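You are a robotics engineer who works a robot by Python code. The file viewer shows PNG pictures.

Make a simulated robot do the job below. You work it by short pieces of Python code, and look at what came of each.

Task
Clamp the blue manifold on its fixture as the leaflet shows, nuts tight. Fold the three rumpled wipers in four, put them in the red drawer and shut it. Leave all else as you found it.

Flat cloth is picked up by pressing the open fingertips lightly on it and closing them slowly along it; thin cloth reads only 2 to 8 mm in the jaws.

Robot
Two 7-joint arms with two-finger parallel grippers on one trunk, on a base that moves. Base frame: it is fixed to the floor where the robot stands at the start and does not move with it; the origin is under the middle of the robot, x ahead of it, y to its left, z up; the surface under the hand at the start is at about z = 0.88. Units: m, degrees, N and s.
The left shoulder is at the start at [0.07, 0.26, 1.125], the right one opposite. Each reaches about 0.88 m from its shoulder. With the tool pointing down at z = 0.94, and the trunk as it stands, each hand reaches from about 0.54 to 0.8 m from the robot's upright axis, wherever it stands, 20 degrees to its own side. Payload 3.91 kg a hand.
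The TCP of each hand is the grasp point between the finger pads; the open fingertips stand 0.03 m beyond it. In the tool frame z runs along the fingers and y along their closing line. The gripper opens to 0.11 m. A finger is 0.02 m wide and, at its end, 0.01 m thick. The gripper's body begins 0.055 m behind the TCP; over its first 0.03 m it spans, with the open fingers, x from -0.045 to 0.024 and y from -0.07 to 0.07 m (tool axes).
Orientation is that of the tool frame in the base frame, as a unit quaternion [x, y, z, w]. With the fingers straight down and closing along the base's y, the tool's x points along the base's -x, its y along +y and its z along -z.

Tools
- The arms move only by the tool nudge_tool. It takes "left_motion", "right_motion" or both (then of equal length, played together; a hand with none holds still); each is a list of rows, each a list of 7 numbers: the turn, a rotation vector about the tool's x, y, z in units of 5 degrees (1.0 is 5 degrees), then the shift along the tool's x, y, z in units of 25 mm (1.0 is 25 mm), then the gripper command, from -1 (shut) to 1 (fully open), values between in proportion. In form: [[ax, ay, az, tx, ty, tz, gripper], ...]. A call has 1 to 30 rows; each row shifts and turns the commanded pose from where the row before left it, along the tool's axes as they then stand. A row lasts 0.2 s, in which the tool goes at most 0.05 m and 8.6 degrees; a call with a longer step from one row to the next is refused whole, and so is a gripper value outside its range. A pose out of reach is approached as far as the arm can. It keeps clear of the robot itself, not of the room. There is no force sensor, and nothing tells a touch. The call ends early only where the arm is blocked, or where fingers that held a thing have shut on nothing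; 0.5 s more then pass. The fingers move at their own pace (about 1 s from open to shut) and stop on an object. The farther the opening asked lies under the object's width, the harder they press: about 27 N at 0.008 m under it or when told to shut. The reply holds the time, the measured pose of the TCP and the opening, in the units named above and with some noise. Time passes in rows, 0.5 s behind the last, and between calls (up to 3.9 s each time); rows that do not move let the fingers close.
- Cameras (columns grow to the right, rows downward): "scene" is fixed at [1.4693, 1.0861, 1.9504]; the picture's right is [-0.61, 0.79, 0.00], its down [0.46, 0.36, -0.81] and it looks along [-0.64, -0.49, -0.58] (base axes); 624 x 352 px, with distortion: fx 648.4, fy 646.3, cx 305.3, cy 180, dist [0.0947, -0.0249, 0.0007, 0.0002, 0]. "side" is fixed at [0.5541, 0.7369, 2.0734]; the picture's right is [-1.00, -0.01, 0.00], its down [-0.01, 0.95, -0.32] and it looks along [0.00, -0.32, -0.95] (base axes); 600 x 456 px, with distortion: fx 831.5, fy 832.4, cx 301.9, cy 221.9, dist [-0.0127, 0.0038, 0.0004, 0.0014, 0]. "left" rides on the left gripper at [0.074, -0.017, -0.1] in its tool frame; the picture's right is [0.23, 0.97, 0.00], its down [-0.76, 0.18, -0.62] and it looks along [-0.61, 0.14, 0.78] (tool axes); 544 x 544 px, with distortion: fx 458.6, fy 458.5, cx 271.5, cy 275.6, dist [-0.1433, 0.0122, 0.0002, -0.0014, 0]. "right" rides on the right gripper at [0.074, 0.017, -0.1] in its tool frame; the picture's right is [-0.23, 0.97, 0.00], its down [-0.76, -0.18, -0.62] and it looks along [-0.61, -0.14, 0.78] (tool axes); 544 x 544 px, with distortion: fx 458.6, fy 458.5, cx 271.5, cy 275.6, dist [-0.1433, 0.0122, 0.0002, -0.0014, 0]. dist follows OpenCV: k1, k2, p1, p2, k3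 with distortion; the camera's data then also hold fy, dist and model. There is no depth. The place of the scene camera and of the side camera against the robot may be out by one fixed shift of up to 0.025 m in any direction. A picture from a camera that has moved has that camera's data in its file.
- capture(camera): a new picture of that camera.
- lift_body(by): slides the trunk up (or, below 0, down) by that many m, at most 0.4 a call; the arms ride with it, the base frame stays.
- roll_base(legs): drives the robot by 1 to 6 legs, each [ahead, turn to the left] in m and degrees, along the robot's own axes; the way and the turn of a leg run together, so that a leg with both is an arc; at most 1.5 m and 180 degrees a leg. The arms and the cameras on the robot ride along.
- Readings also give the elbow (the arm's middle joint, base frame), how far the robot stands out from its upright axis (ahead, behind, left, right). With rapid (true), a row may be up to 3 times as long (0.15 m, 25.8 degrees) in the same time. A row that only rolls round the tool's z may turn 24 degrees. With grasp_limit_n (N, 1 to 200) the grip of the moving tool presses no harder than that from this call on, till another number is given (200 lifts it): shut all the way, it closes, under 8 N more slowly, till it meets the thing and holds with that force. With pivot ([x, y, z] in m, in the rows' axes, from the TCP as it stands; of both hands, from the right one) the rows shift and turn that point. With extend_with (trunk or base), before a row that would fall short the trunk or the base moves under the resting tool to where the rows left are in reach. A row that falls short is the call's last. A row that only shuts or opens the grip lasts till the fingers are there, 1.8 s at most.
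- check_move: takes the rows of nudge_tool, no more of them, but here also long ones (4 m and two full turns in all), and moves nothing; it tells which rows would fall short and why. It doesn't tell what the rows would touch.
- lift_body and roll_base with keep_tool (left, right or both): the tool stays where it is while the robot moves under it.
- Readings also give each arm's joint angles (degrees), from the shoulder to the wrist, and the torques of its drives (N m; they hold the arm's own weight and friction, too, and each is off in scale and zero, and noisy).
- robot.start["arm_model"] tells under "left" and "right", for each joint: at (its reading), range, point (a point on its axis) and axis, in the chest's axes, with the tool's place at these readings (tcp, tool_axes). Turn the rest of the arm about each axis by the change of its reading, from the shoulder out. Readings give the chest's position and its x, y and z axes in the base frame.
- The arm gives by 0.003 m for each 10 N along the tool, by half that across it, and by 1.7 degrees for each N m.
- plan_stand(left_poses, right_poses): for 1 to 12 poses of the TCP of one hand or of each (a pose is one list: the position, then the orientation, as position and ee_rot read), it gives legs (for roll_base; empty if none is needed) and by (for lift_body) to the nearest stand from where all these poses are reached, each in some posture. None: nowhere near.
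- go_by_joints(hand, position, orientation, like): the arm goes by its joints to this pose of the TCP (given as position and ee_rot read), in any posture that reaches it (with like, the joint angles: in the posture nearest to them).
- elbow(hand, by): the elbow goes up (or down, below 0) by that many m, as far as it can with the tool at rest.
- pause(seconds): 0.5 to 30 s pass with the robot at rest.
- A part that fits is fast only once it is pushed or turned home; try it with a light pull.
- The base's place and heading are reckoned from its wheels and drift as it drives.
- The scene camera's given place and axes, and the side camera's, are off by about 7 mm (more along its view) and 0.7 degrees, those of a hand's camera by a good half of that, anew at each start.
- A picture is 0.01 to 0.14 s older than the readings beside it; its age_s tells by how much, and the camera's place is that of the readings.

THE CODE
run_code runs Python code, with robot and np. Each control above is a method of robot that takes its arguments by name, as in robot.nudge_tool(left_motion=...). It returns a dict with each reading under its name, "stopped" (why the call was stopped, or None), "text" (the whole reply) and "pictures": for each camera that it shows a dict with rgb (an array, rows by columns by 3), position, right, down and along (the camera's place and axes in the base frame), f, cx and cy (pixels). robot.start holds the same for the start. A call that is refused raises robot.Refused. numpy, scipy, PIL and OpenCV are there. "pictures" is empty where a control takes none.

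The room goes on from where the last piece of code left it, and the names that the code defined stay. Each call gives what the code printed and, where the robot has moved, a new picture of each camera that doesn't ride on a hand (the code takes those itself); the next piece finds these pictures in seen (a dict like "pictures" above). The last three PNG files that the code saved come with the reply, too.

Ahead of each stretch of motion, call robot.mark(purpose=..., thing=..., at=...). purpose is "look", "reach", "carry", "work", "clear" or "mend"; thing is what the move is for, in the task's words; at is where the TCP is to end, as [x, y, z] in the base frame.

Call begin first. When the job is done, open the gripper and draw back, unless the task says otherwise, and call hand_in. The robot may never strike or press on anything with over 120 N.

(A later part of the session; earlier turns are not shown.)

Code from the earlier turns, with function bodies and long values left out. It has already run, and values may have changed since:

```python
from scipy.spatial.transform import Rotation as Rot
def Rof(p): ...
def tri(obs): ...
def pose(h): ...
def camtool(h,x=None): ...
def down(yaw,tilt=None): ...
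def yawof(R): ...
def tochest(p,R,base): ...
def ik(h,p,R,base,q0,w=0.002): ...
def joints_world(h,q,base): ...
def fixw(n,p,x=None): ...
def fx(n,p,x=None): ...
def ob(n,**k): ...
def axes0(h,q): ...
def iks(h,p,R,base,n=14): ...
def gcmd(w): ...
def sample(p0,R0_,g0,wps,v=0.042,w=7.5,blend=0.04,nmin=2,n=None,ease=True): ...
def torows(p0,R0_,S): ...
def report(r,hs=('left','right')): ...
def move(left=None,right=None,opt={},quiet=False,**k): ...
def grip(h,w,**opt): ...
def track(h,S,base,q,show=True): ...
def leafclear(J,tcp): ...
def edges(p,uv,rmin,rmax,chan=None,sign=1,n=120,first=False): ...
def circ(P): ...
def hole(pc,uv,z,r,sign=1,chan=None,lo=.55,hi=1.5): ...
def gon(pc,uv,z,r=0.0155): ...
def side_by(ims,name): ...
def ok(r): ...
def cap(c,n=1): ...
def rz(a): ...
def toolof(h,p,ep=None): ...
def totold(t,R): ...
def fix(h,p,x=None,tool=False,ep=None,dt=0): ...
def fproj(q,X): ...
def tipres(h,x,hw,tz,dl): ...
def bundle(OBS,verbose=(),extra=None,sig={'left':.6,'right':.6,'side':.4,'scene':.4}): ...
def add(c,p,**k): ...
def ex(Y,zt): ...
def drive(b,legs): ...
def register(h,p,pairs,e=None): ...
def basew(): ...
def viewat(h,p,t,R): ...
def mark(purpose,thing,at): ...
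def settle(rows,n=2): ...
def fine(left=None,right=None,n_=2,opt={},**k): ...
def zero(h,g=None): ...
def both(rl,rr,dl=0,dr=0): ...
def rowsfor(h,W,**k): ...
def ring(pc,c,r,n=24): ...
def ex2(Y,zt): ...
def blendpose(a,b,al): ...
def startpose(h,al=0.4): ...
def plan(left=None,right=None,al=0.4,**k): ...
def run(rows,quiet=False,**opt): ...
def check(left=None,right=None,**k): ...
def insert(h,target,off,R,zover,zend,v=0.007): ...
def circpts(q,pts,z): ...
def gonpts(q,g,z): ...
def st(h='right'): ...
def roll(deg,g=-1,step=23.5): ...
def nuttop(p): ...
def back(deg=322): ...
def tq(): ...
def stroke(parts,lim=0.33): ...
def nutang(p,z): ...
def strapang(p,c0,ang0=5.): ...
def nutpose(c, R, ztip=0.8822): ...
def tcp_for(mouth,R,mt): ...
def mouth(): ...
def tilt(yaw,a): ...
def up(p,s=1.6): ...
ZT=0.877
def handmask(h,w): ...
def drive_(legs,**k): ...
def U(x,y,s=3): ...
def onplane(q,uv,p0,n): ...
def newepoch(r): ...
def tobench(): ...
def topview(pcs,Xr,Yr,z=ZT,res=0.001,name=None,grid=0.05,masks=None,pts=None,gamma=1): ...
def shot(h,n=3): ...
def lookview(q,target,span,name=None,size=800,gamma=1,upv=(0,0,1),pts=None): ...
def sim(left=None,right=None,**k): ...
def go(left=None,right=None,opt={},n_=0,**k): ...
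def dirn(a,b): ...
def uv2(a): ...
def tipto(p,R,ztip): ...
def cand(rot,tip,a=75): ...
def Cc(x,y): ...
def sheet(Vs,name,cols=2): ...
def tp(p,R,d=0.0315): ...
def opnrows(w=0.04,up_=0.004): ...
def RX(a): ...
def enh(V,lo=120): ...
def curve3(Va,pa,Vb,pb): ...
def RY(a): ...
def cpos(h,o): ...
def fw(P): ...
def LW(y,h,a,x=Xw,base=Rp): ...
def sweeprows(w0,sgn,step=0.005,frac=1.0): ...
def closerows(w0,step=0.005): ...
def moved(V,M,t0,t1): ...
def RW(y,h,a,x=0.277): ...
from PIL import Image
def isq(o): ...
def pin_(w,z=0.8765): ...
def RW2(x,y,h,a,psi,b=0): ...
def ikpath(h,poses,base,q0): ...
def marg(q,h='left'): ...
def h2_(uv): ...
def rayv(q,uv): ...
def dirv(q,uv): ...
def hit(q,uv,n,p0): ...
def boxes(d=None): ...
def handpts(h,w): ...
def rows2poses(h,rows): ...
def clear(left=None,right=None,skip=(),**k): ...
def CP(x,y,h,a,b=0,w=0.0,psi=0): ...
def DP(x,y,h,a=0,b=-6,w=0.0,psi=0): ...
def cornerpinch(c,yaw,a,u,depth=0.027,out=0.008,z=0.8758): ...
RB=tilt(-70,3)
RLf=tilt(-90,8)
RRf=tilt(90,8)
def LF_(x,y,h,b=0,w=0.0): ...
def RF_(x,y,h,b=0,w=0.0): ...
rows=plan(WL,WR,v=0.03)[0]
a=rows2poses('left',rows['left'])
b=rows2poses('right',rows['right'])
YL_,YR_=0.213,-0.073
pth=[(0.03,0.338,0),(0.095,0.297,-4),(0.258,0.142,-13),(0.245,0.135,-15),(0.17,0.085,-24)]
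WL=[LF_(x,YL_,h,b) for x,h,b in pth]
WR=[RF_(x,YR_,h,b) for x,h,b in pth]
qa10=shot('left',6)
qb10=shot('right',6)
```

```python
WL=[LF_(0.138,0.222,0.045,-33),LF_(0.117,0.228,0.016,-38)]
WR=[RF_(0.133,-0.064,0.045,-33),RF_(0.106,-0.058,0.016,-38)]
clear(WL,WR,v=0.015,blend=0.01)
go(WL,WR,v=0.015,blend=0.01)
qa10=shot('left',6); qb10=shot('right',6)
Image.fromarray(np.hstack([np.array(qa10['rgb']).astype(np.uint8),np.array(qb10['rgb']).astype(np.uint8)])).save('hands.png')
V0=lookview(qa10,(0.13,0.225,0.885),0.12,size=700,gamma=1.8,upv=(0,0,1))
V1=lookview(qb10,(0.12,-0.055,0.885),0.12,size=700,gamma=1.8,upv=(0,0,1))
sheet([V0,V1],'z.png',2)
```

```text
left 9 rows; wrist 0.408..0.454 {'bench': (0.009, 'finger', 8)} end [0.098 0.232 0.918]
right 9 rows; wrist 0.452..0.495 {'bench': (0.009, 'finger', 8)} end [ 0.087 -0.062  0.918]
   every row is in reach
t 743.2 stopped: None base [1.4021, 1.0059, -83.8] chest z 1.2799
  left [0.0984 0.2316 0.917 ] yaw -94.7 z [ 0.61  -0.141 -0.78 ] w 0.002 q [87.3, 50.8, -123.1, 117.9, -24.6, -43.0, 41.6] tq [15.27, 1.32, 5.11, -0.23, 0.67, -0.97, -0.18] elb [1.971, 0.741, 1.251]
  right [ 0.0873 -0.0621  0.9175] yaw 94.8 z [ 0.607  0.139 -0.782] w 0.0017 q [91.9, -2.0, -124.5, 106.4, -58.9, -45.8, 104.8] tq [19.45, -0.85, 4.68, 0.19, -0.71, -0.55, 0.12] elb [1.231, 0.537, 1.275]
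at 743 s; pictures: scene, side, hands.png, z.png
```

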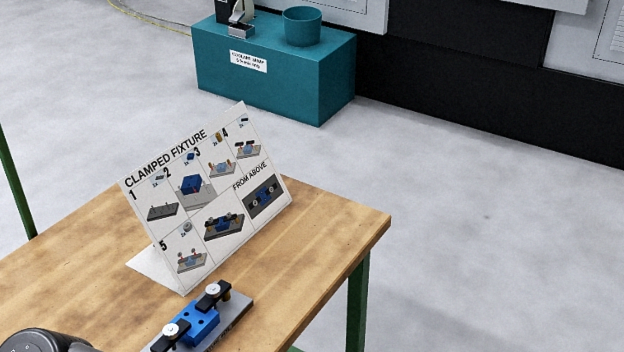

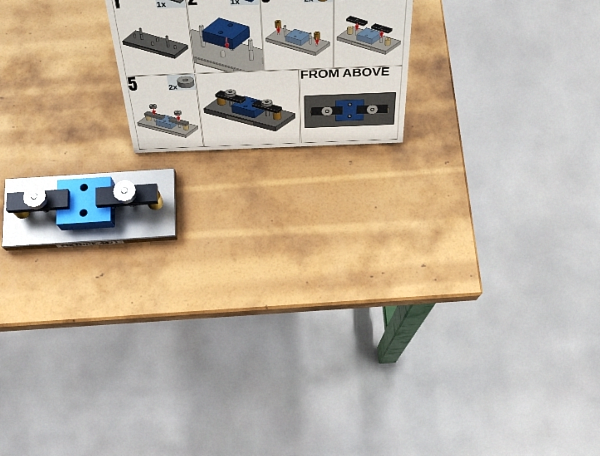

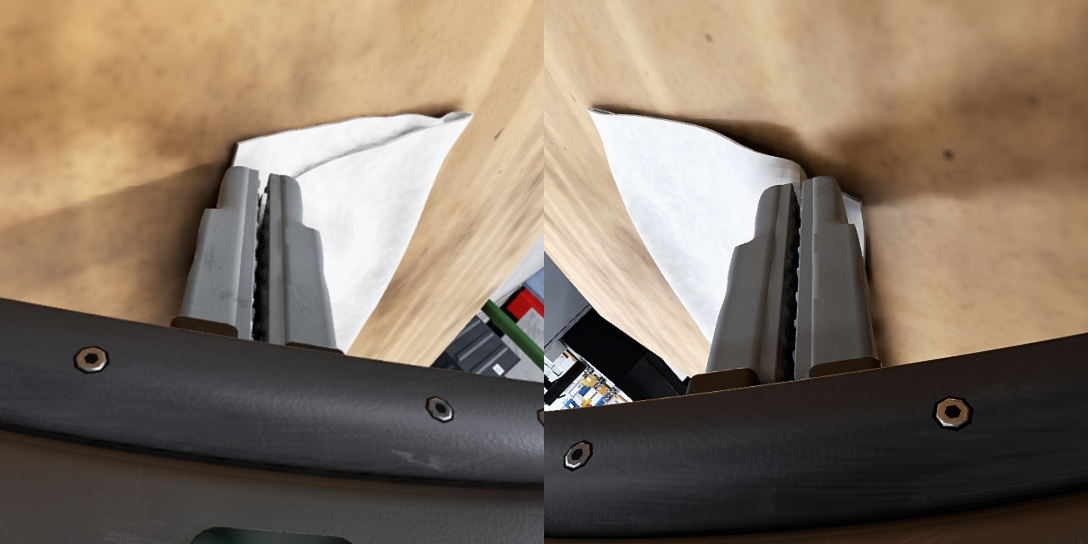

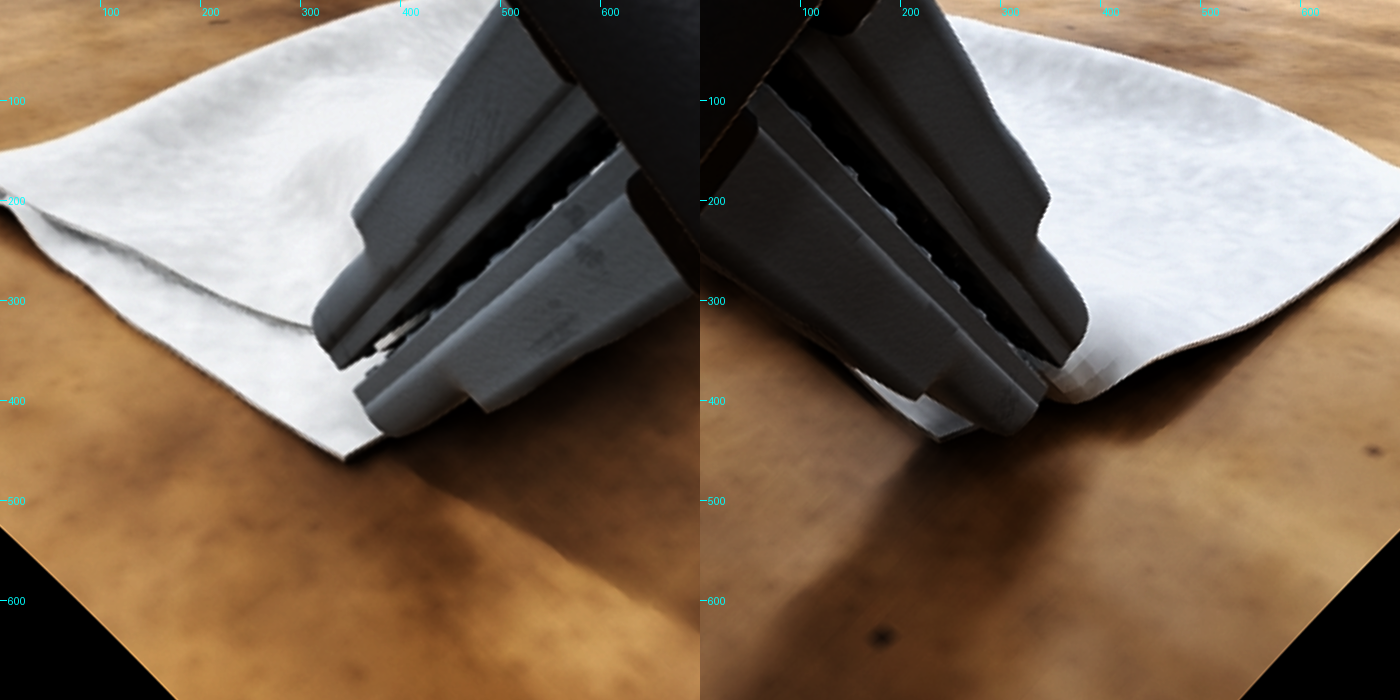

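```python
WL=[LF_(0.117,0.236,0.016,-38)]; WR=[RF_(0.106,-0.050,0.016,-38)]
go(WL,WR,n=2)
mark('clear','white wiper',[0.08,0.24,1.0])
run({'left':[[0,0,0,0,0,0,gcmd(0.014)]],'right':[[0,0,0,0,0,0,gcmd(0.014)]]})
pl_,Rl_,_=WL[0]; pr_,Rr_,_=WR[0]
WL=[(pl_-0.04*Rl_[:,2]+[0,0,0.004],Rl_,0.02),LF_(0.14,0.235,0.13,-10,0.10)]
WR=[(pr_-0.04*Rr_[:,2]+[0,0,0.004],Rr_,0.02),RF_(0.14,-0.08,0.13,-10,0.10)]
go(WL,WR,blend=0.015)
qa10=shot('left',6); qb10=shot('right',6)
topview([qa10],(0.04,0.30),(-0.10,0.28),z=0.880,res=0.0004,name='wl.png',grid=0.02,gamma=2.5)
topview([qb10],(0.04,0.30),(-0.12,0.26),z=0.880,res=0.0004,name='wr.png',grid=0.02,gamma=2.5)
```

```text
t 743.9 stopped: None base [1.4021, 1.0059, -83.8] chest z 1.2799
  left [0.0985 0.2402 0.9175] yaw -94.7 z [ 0.61  -0.141 -0.779] w 0.002 q [87.4, 52.2, -123.1, 117.7, -23.9, -42.0, 40.1] tq [15.83, 1.19, 5.03, -0.04, 0.61, -0.99, -0.2] elb [1.976, 0.749, 1.251]
  right [ 0.0869 -0.0539  0.9175] yaw 94.9 z [ 0.607  0.139 -0.782] w 0.0017 q [91.7, -3.0, -124.1, 105.4, -59.5, -45.3, 105.1] tq [19.7, -0.47, 4.6, 0.23, -0.56, -0.59, 0.08] elb [1.238, 0.539, 1.274]
t 744.9 stopped: None base [1.4021, 1.0059, -83.8] chest z 1.2799
  left [0.0984 0.2407 0.9181] yaw -95.3 z [ 0.614 -0.143 -0.776] w 0.0139 q [87.3, 52.4, -123.1, 117.9, -23.3, -42.2, 38.9] tq [14.79, 0.17, 5.49, 0.47, 1.01, -0.33, -0.17] elb [1.977, 0.75, 1.251]
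  right [ 0.0874 -0.0547  0.9172] yaw 94.9 z [ 0.611  0.133 -0.781] w 0.0139 q [91.7, -3.3, -124.2, 105.2, -59.9, -45.4, 105.3] tq [20.34, -2.54, 5.85, 0.05, -0.07, -0.64, 0.09] elb [1.239, 0.539, 1.274]
t 746.8 stopped: None base [1.4021, 1.0059, -83.7] chest z 1.28
  left [0.1344 0.2391 1.0382] yaw -91.4 z [ 0.171 -0.138 -0.976] w 0.1001 q [109.6, 40.4, -119.9, 101.1, -58.5, 7.0, 59.2] tq [19.02, -3.75, 6.07, -2.22, 0.39, -0.26, -0.08] elb [1.923, 0.701, 1.368]
  right [ 0.1346 -0.085   1.0384] yaw 91.5 z [ 0.174  0.144 -0.974] w 0.1003 q [104.3, 8.5, -110.5, 92.2, -61.7, 4.2, 84.7] tq [22.41, -1.26, 7.31, -1.76, 0.34, -0.19, 0.03] elb [1.164, 0.538, 1.363]
at 747 s; pictures: scene, side, wl.png, wr.png
```

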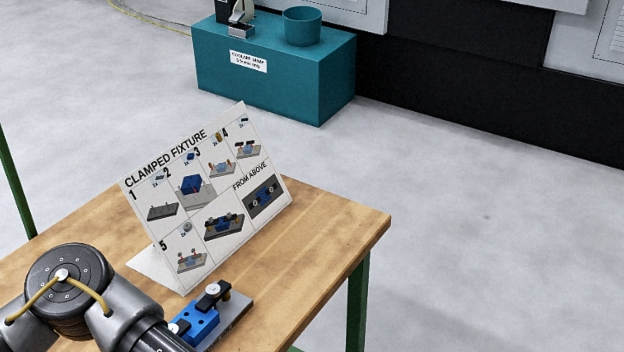

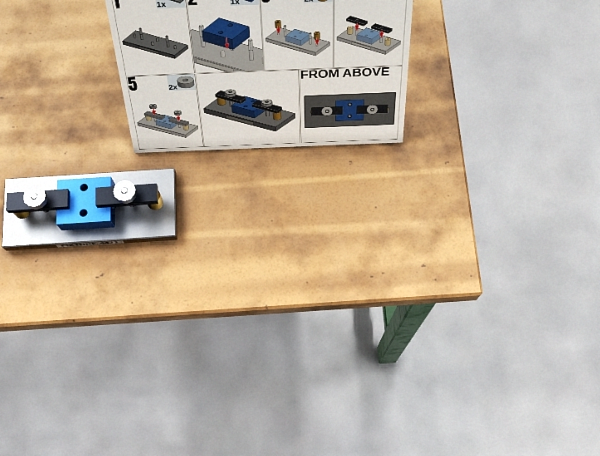

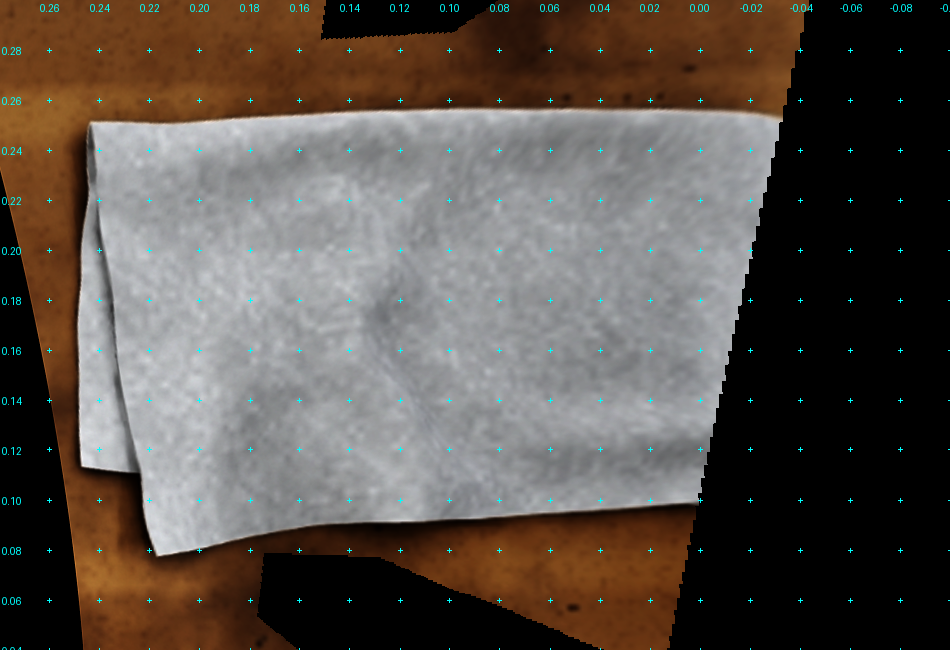

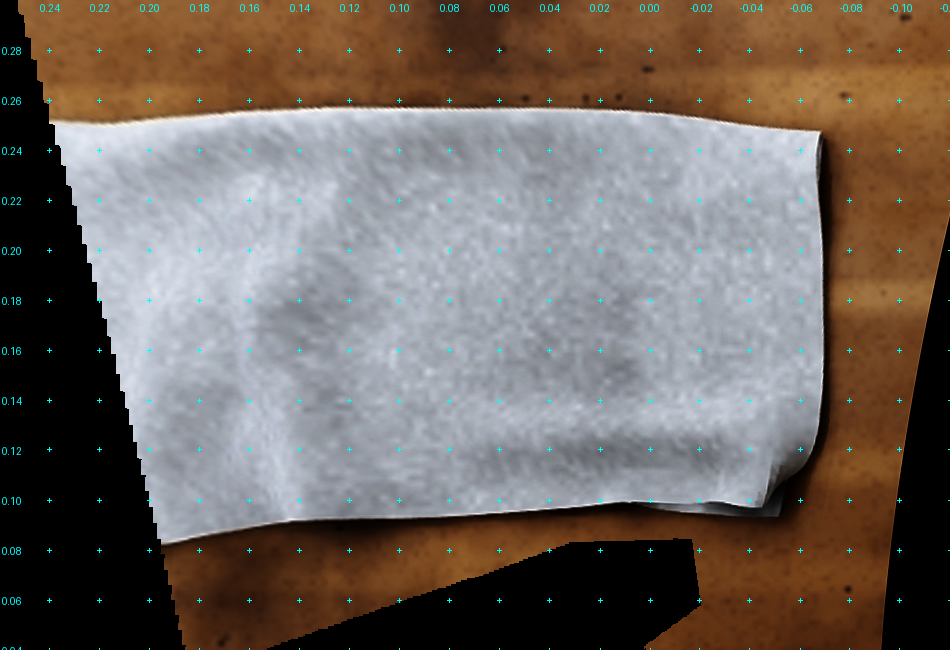

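```python
V0=lookview(qa10,(0.09,0.22,0.88),0.10,size=600,gamma=1.8,upv=(1,0,0))
RB=tilt(-132,3)
WL=[(tipto((0.088,0.212),RB,ZT+0.04),RB,0.036)]
mark('mend','white wiper',tipto((0.086,0.212),RB,0.877))
go(WL,None)
qa11=shot('left',6)
V1=lookview(qa11,(0.09,0.22,0.88),0.10,size=600,gamma=1.8,upv=(1,0,0))
sheet([V0,V1],'z.png',2)
```

```text
t 748.9 stopped: None base [1.4021, 1.0059, -83.7] chest z 1.2785
  left [0.0895 0.2133 0.9489] yaw -132.2 z [-0.033 -0.037 -0.999] w 0.0357 q [101.7, 31.4, -125.2, 99.2, -58.7, 8.2, 23.3] tq [19.71, -1.32, 5.14, -1.73, 0.01, -0.11, -0.08] elb [1.879, 0.656, 1.329]
at 749 s; pictures: scene, side, z.png
```

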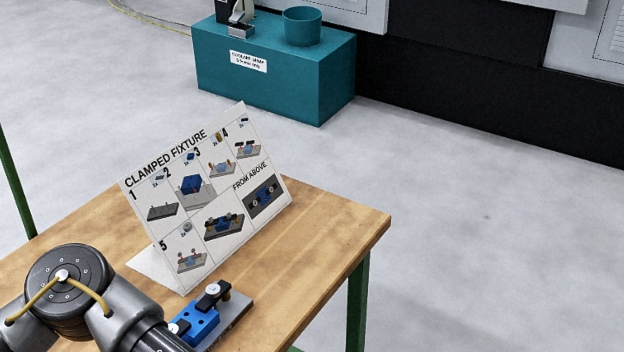

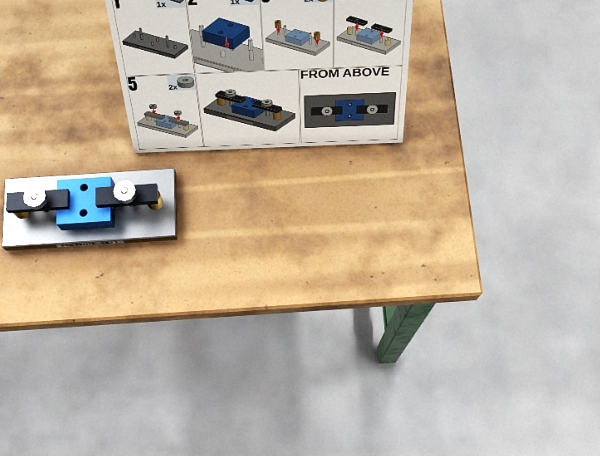

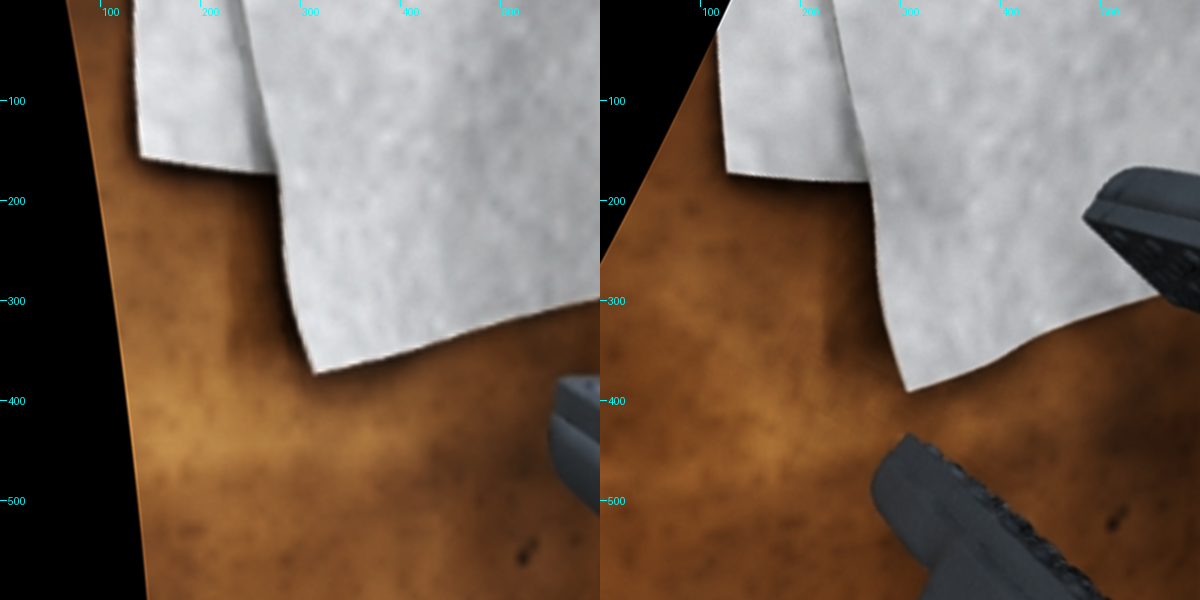

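```python
ct,e=tri([(V0,(314,374)),(V1,(307,391))]); cb,e2=tri([(V0,(141,156)),(V1,(127,172))]); print(ct,e,cb,e2)
xy,RB,wB=cornerpinch(ct[:2],-128,3,(0.79,-0.62),depth=0.026)
print(xy)
WL=[(tipto(xy,RB,0.895),RB,wB),(tipto(xy,RB,0.8762),RB,wB)]
go(WL,None,v=0.015,blend=0.006)
st('left')
run({'left':[list(r) for r in closerows(wB,0.005)]})
st('left')
qa11=shot('left',6)
V1=lookview(qa11,(xy[0],xy[1],0.885),0.10,size=700,gamma=1.8,upv=(0,0,1),name='z.png')
```

```text
[0.0794 0.2243 0.8954] [0.0001, 0.0001] [0.1134 0.2495 0.8864] [0.0001, 0.0001]
[0.0846 0.2164]
t 750.4 stopped: None base [1.4021, 1.0059, -83.7] chest z 1.2787
  left [0.086  0.2173 0.912 ] yaw -127.8 z [-0.024 -0.041 -0.999] w 0.0325 q [96.9, 31.8, -125.2, 97.2, -56.5, 4.5, 25.6] tq [14.96, -1.81, 3.65, -1.35, 0.38, -0.05, -0.19] elb [1.881, 0.654, 1.301]
  meas z 0.9120 cmd z 0.9082  xy err [ 0.0004 -0.0004]  yaw lag 0.2
t 752.3 stopped: None base [1.4021, 1.0059, -83.7] chest z 1.2785
  left [0.0869 0.2159 0.9121] yaw -127.8 z [-0.026 -0.046 -0.999] w 0.002 q [96.8, 31.8, -125.0, 97.0, -56.4, 4.8, 25.5] tq [14.87, -1.17, 2.15, -1.0, -0.7, 0.08, -0.14] elb [1.881, 0.654, 1.301]
  meas z 0.9121 cmd z 0.9079  xy err [ 0.0013 -0.0017]  yaw lag 0.2
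at 752 s; pictures: scene, side, z.png
```

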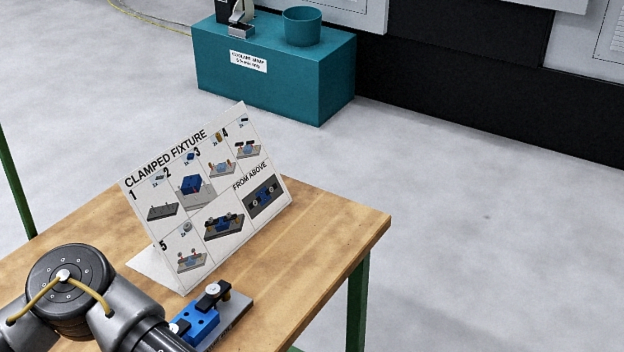

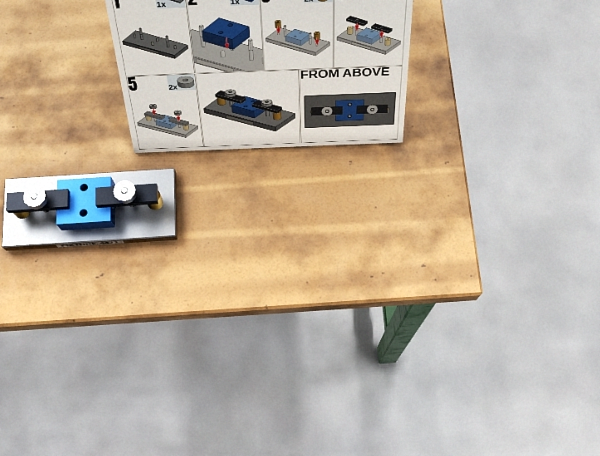

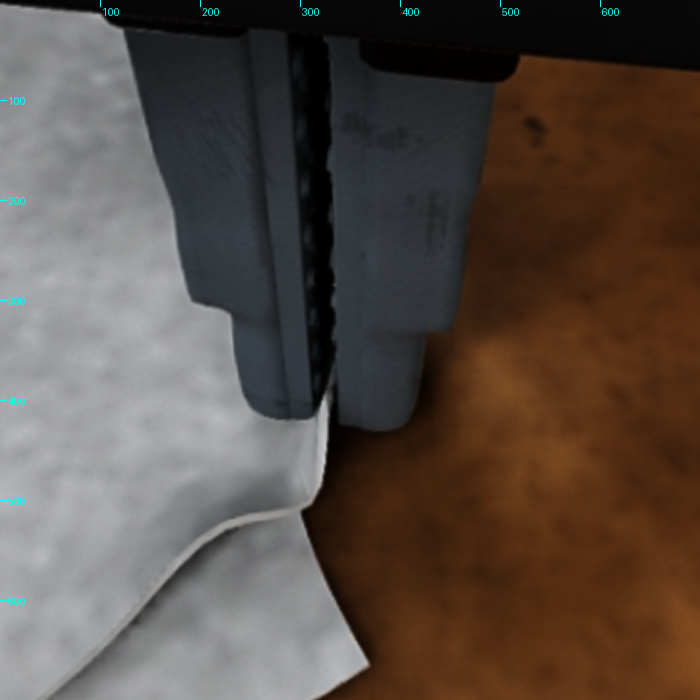

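```python
u=np.array([0.79,-0.62])
def leanu(R,u,a): return Rot.from_rotvec(np.radians(a)*np.array([u[1],-u[0],0])).as_matrix()@R
def PB(x,y,h,a,w=0.0): R=leanu(RB,u,a); return (tp(np.array([x,y,ZT+h]),R),R,w)
WL=[PB(0.095,0.218,0.03,8),PB(0.152,0.224,0.058,22),PB(0.146,0.229,0.04,30),PB(0.131,0.232,0.015,36)]
clear(WL,None,v=0.014,blend=0.008,al=0)
go(WL,None,v=0.014,blend=0.008,al=0)
qa11=shot('left',6); qb11=shot('right',6)
V1=lookview(qa11,(0.15,0.23,0.885),0.16,size=700,gamma=1.8,upv=(0,0,1),name='z.png')
topview([qb11],(0.04,0.30),(-0.12,0.26),z=0.880,res=0.0004,name='wr.png',grid=0.02,gamma=2.5)
```

```text
left 12 rows; wrist 0.463..0.483 {'bench': (0.005, 'finger', 0)} end [0.117 0.245 0.917]
   every row is in reach
t 755.1 stopped: None base [1.4021, 1.0059, -83.8] chest z 1.2798
  left [0.1173 0.2446 0.9172] yaw -129.7 z [ 0.431 -0.406 -0.806] w 0.002 q [87.7, 55.3, -120.3, 105.8, -22.2, -10.1, 2.1] tq [15.97, -0.06, 6.37, 0.26, 1.16, -0.06, -0.17] elb [1.987, 0.765, 1.255]
at 755 s; pictures: scene, side, z.png, wr.png
```

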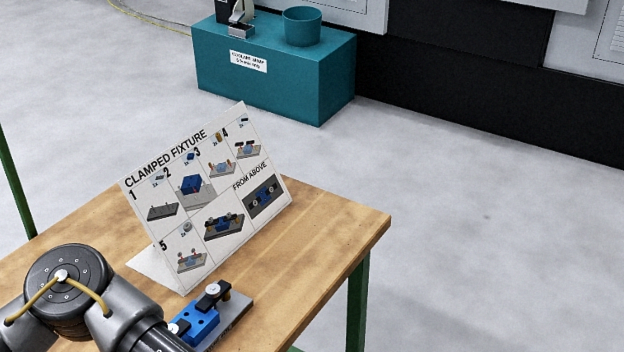

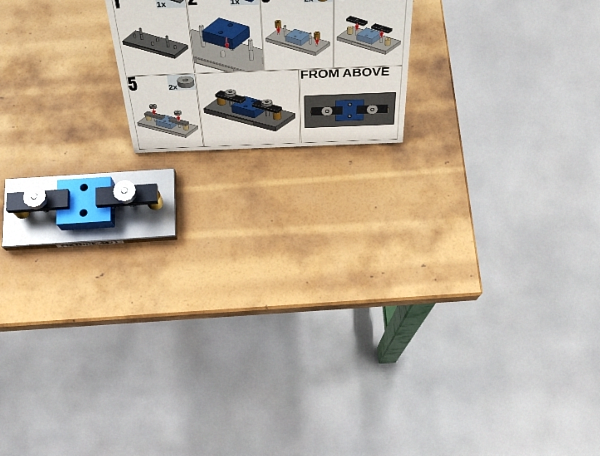

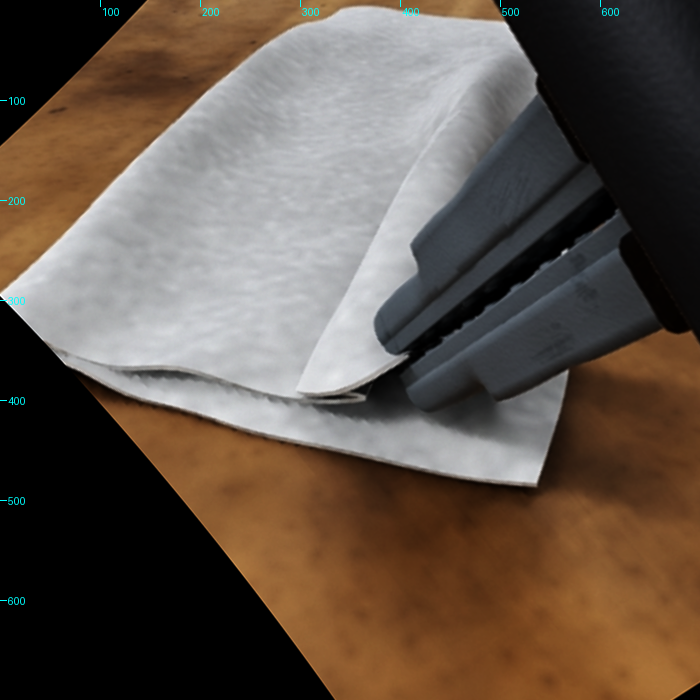

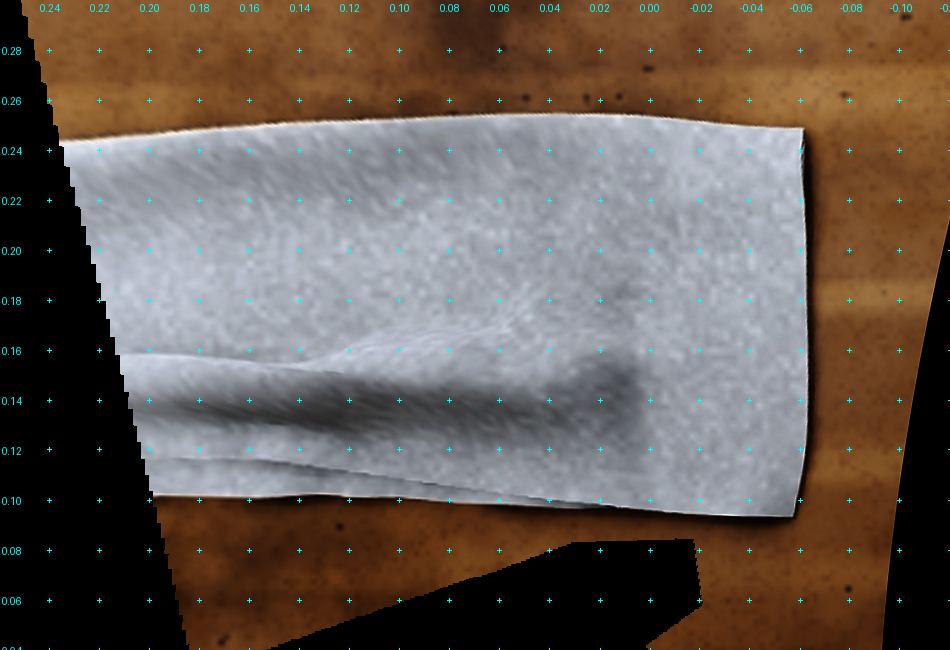

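```python
WL=[PB(0.122,0.235,0.028,36),PB(0.106,0.238,0.016,36)]
go(WL,None,v=0.01,blend=0.006)
qa11=shot('left',6); qb11=shot('right',6)
V1=lookview(qa11,(0.15,0.23,0.885),0.16,size=700,gamma=1.8,upv=(0,0,1),name='z.png')
topview([qb11],(0.04,0.30),(-0.12,0.26),z=0.880,res=0.0004,name='wr.png',grid=0.02,gamma=2.5)
topview([qa11],(0.04,0.30),(0.06,0.32),z=0.879,res=0.0004,name='wl.png',grid=0.02,gamma=2.5)
```

```text
t 756.7 stopped: None base [1.4021, 1.0059, -83.8] chest z 1.2798
  left [0.0926 0.2512 0.9185] yaw -129.7 z [ 0.431 -0.405 -0.806] w 0.002 q [87.5, 58.7, -120.4, 110.3, -22.4, -12.4, 1.0] tq [15.15, -0.11, 6.22, 0.69, 1.06, -0.11, -0.1] elb [1.999, 0.784, 1.255]
at 757 s; pictures: scene, side, z.png, wr.png, wl.png
```

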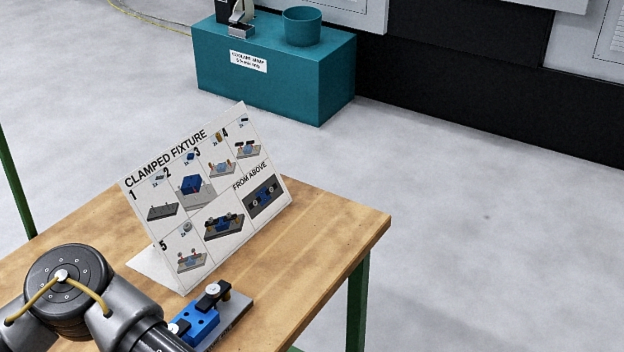

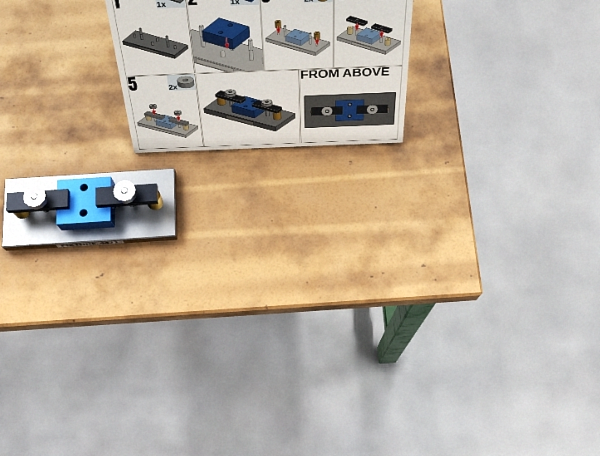

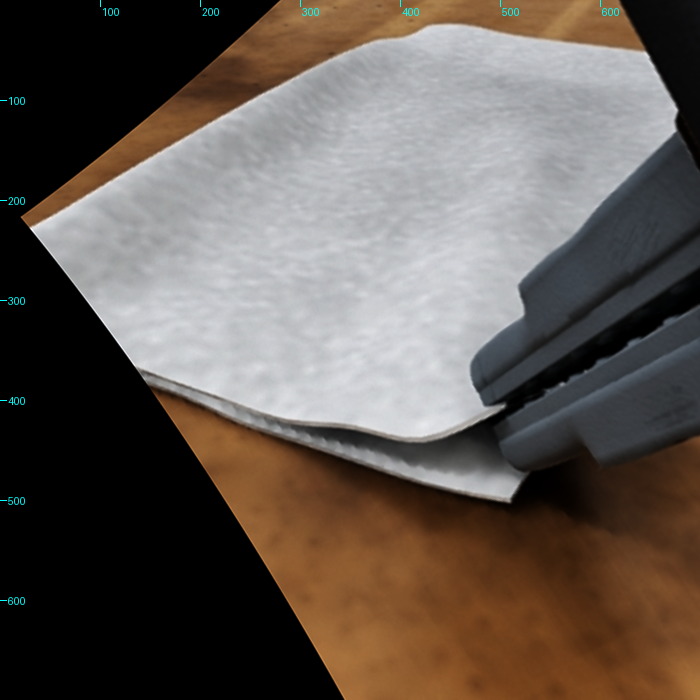

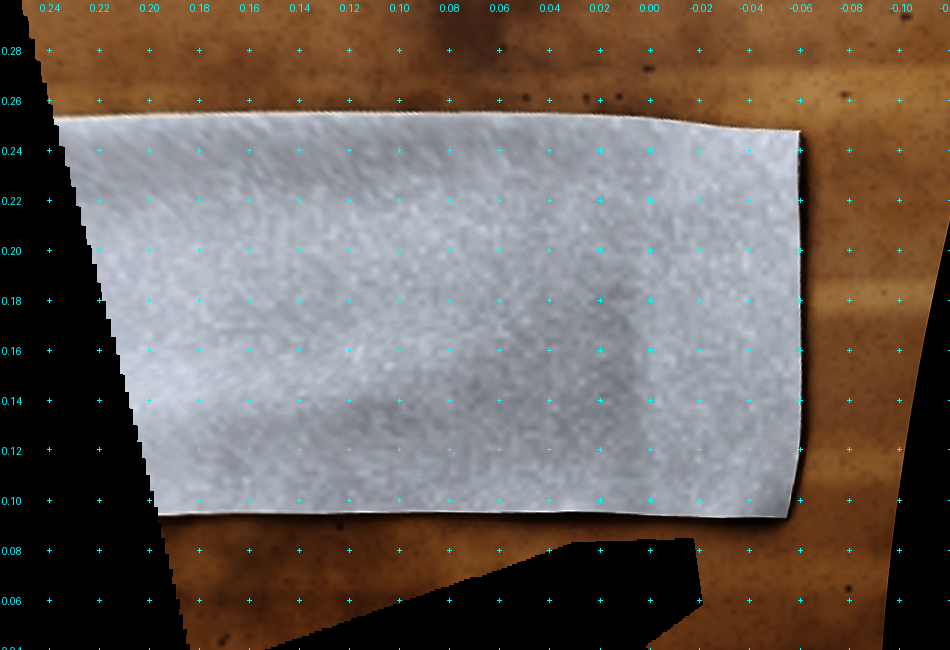

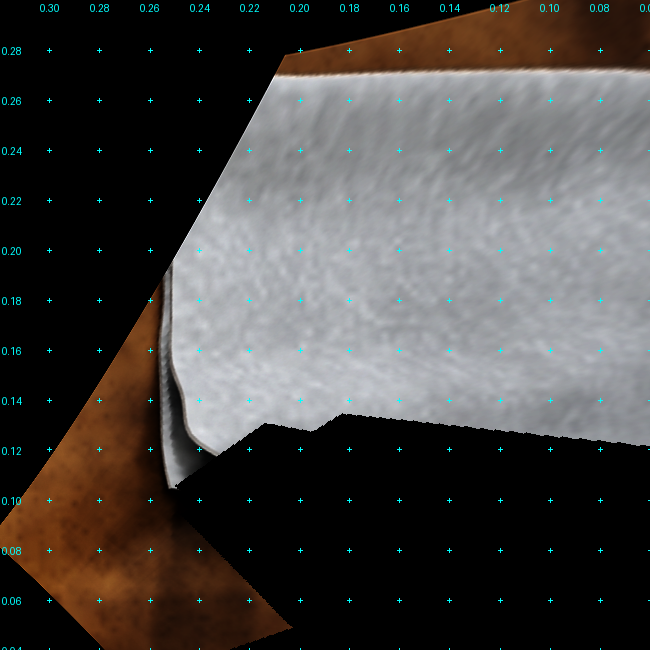

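```python
mark('clear','white wiper',[0.08,0.26,0.95])
run({'left':[[0,0,0,0,0,0,gcmd(0.014)]]})
p_,R_,_=PB(0.106,0.238,0.016,36)
RRv=tilt(82,50)
WL=[(p_-0.045*R_[:,2]+[0,0,0.004],R_,0.02),(np.array([0.13,0.14,1.01]),tilt(-160,0),0.032),CP(0.178,-0.05,0.05,3,-3,0.032)]
WR=[(np.array([0.14,-0.20,1.02]),tilt(86,30),0.10),(np.array([0.13,-0.30,0.985]),RRv,0.105)]
clear(WL,WR,blend=0.02)
mark('reach','white wiper',CP(0.178,-0.05,0.0,3,-3)[0])
go(WL,WR,blend=0.02)
qa11=shot('left',6); qb11=shot('right',10)
V1=lookview(qb11,(0.175,-0.055,0.88),0.19,size=1000,gamma=1.3,upv=(0,0,1),name='z.png')
topview([qa11],(0.04,0.30),(-0.14,0.10),z=0.880,res=0.0004,name='wl.png',grid=0.02,gamma=2.5)
```

```text
t 757.3 stopped: None base [1.4021, 1.0059, -83.7] chest z 1.2798
  left [0.0928 0.2514 0.9184] yaw -129.7 z [ 0.43  -0.405 -0.807] w 0.0139 q [87.5, 58.7, -120.4, 110.2, -22.4, -12.3, 1.0] tq [14.22, -0.43, 6.1, 0.38, 1.26, -0.06, -0.16] elb [1.999, 0.784, 1.254]
left 14 rows; wrist 0.417..0.607 {'bench': (0.022, 'finger', 0)} end [ 0.176 -0.052  0.958]
right 14 rows; wrist 0.493..0.514 {} end [ 0.13  -0.3    0.985]
   every row is in reach
t 760.6 stopped: None base [1.4021, 1.0059, -83.7] chest z 1.28
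  left [ 0.1758 -0.0519  0.9586] yaw 179.6 z [ 0.052  0.054 -0.997] w 0.0328 q [96.3, -13.4, -125.1, 54.3, -64.5, 21.9, -19.7] tq [21.69, 0.42, 3.3, -4.14, -0.19, -0.2, -0.15] elb [1.596, 0.595, 1.302]
  right [ 0.1304 -0.3005  0.9855] yaw 82.2 z [ 0.104  0.76  -0.642] w 0.1032 q [85.0, 53.9, -106.7, 93.2, -29.5, 28.1, 56.6] tq [17.94, -1.79, 7.91, 0.61, 1.42, 0.28, 0.08] elb [0.891, 0.632, 1.25]
at 761 s; pictures: scene, side, z.png, wl.png
```

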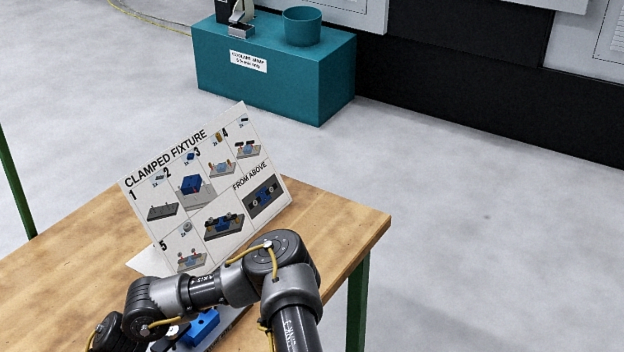

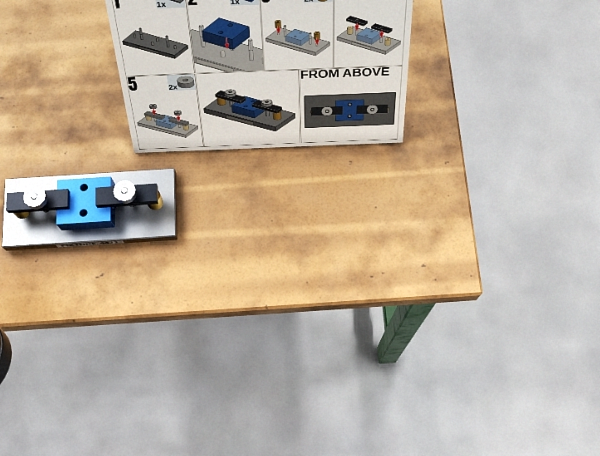

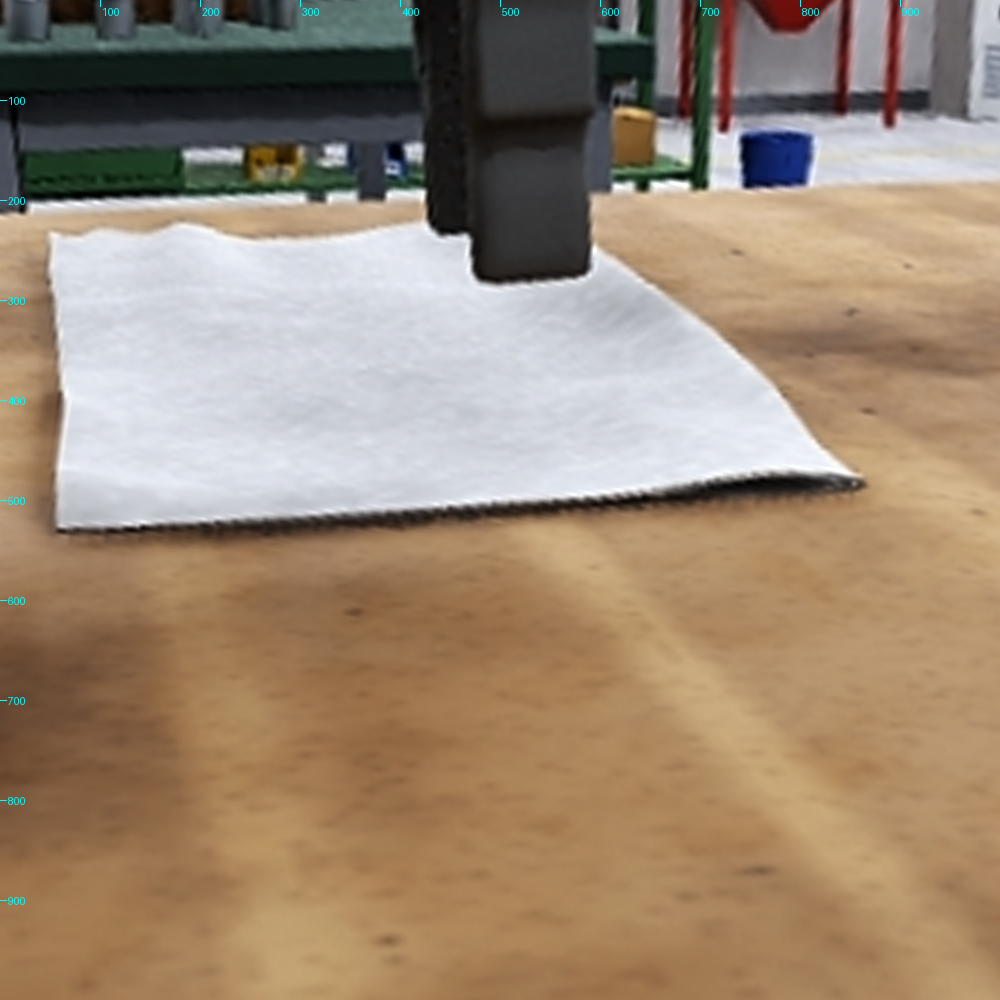

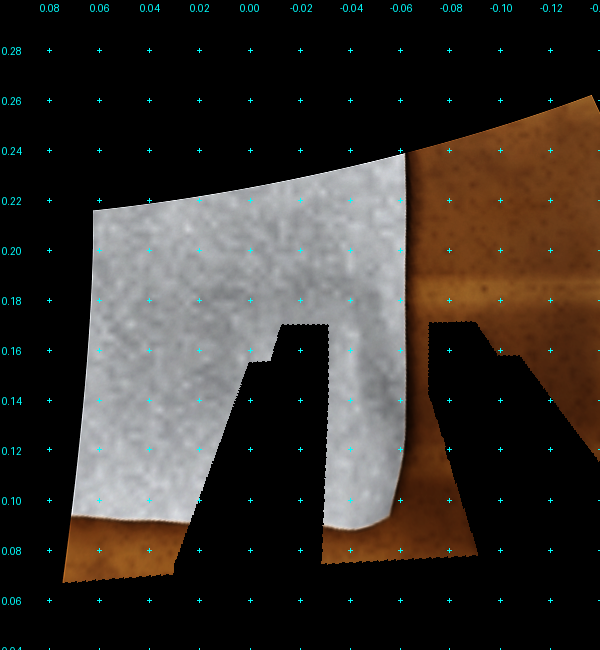

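```python
xm=0.176; w0=0.033; yc=-0.0355-w0/2
WL=[CP(xm,yc,0.015,3,-2,w0),CP(xm,yc,-0.0005,3,-2,w0)]
go(WL,None,v=0.015,blend=0.005)
st('left')
def closeside(w0,sgn,step=0.005,frac=0.85):
    rows=[list(r) for r in closerows(w0,step)]; wprev=w0
    for r in rows:
        w=max((r[6]+1)/2*0.11,0.004); r[4]=sgn*(wprev-w)/2*frac/0.025; wprev=w
    return rows
run({'left':closeside(w0,-1)})
st('left')
qa11=shot('left',6); qb11=shot('right',10)
V0=lookview(qa11,(xm,-0.04,0.885),0.10,size=700,gamma=1.8,upv=(0,0,1))
V1=lookview(qb11,(0.175,-0.05,0.885),0.19,size=700,gamma=1.3,upv=(0,0,1))
sheet([V0,V1],'z.png',2)
```

```text
t 762.1 stopped: None base [1.4021, 1.0059, -83.8] chest z 1.2798
  left [ 0.174  -0.0546  0.9113] yaw 179.6 z [ 0.038  0.053 -0.998] w 0.0328 q [89.4, -15.7, -125.8, 45.8, -64.5, 20.5, -24.4] tq [18.42, -0.81, 1.93, -2.91, 0.0, -0.22, -0.15] elb [1.581, 0.598, 1.258]
  meas z 0.9113 cmd z 0.9079  xy err [-0.0009 -0.001 ]  yaw lag 0.1
t 763.7 stopped: None base [1.4021, 1.0059, -83.8] chest z 1.2796
  left [ 0.1742 -0.0443  0.913 ] yaw 179.6 z [ 0.039  0.051 -0.998] w 0.0081 q [90.1, -13.3, -124.5, 49.2, -64.4, 18.8, -23.9] tq [16.35, 0.69, 0.81, -2.44, -0.8, -0.11, -0.14] elb [1.596, 0.594, 1.263]
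  meas z 0.9130 cmd z 0.9083  xy err [-0.0008 -0.0029]  yaw lag 0.1
at 764 s; pictures: scene, side, z.png
```

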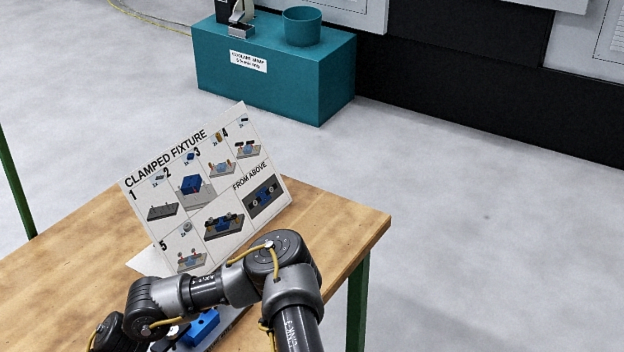

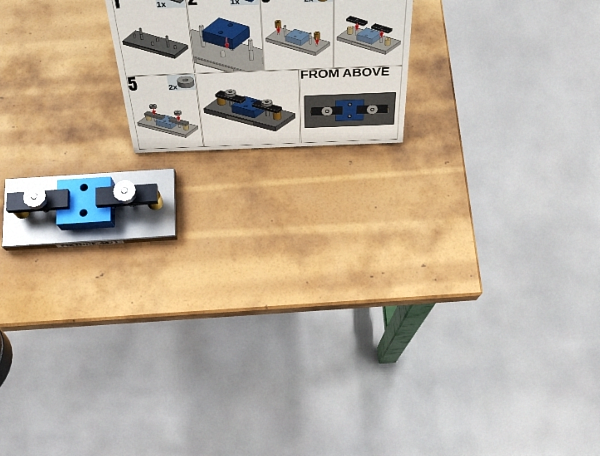

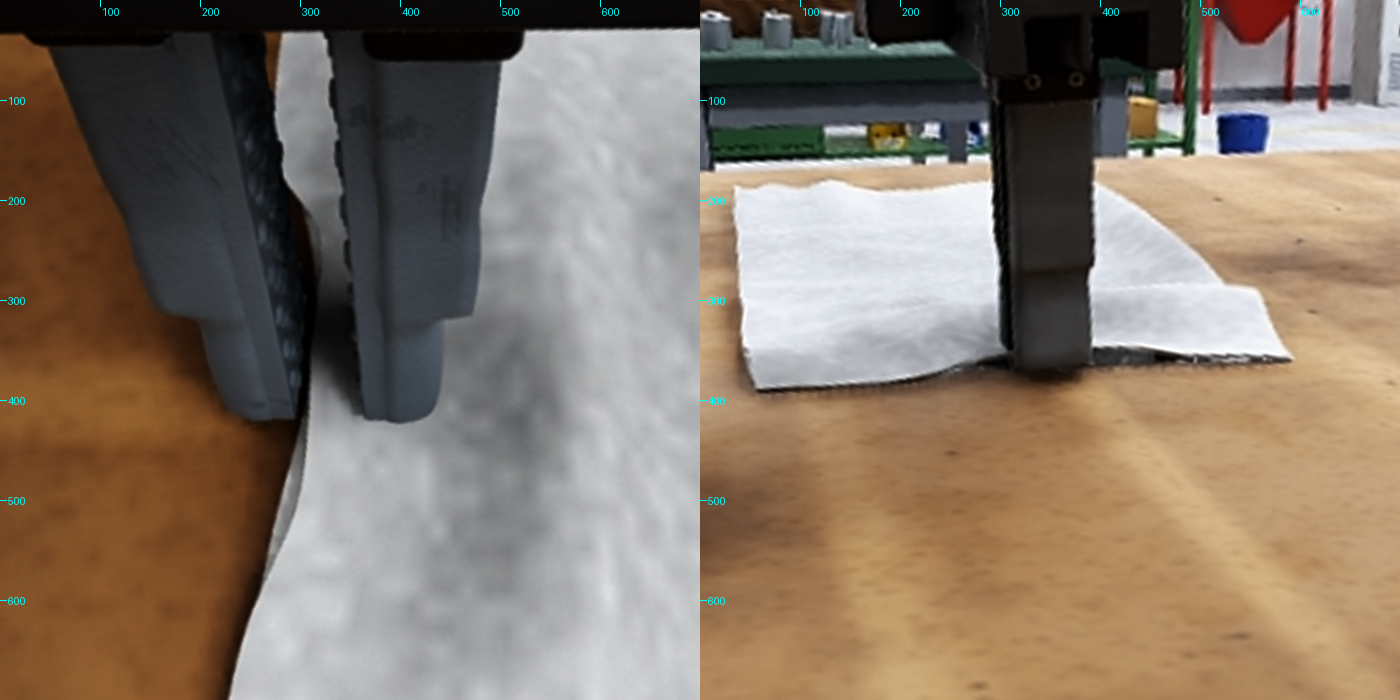

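```python
mark('mend','white wiper',CP(xm,-0.04,0,3,-2)[0])
WL=[CP(xm,-0.043,0.006,3,-2,0.018),CP(xm,-0.042,0.022,2,-2,0.038)]
go(WL,None,v=0.008,blend=0.003,al=0)
qa11=shot('left',6); qb11=shot('right',10)
V0=lookview(qa11,(xm,-0.04,0.885),0.12,size=700,gamma=2.5,upv=(0,0,1))
V1=lookview(qb11,(0.175,-0.05,0.885),0.19,size=700,gamma=1.3,upv=(0,0,1))
sheet([V0,V1],'z.png',2)
topview([qa11],(0.06,0.26),(-0.12,0.06),z=0.881,res=0.0003,name='wl.png',grid=0.02,gamma=3)
```

```text
t 765.2 stopped: None base [1.4021, 1.0059, -83.8] chest z 1.2796
  left [ 0.1751 -0.044   0.9311] yaw 179.5 z [ 0.036  0.036 -0.999] w 0.0377 q [92.2, -11.9, -122.6, 52.1, -65.2, 18.8, -23.3] tq [22.67, -0.86, 3.09, -3.96, -0.2, -0.06, -0.17] elb [1.605, 0.592, 1.277]
at 765 s; pictures: scene, side, z.png, wl.png
```

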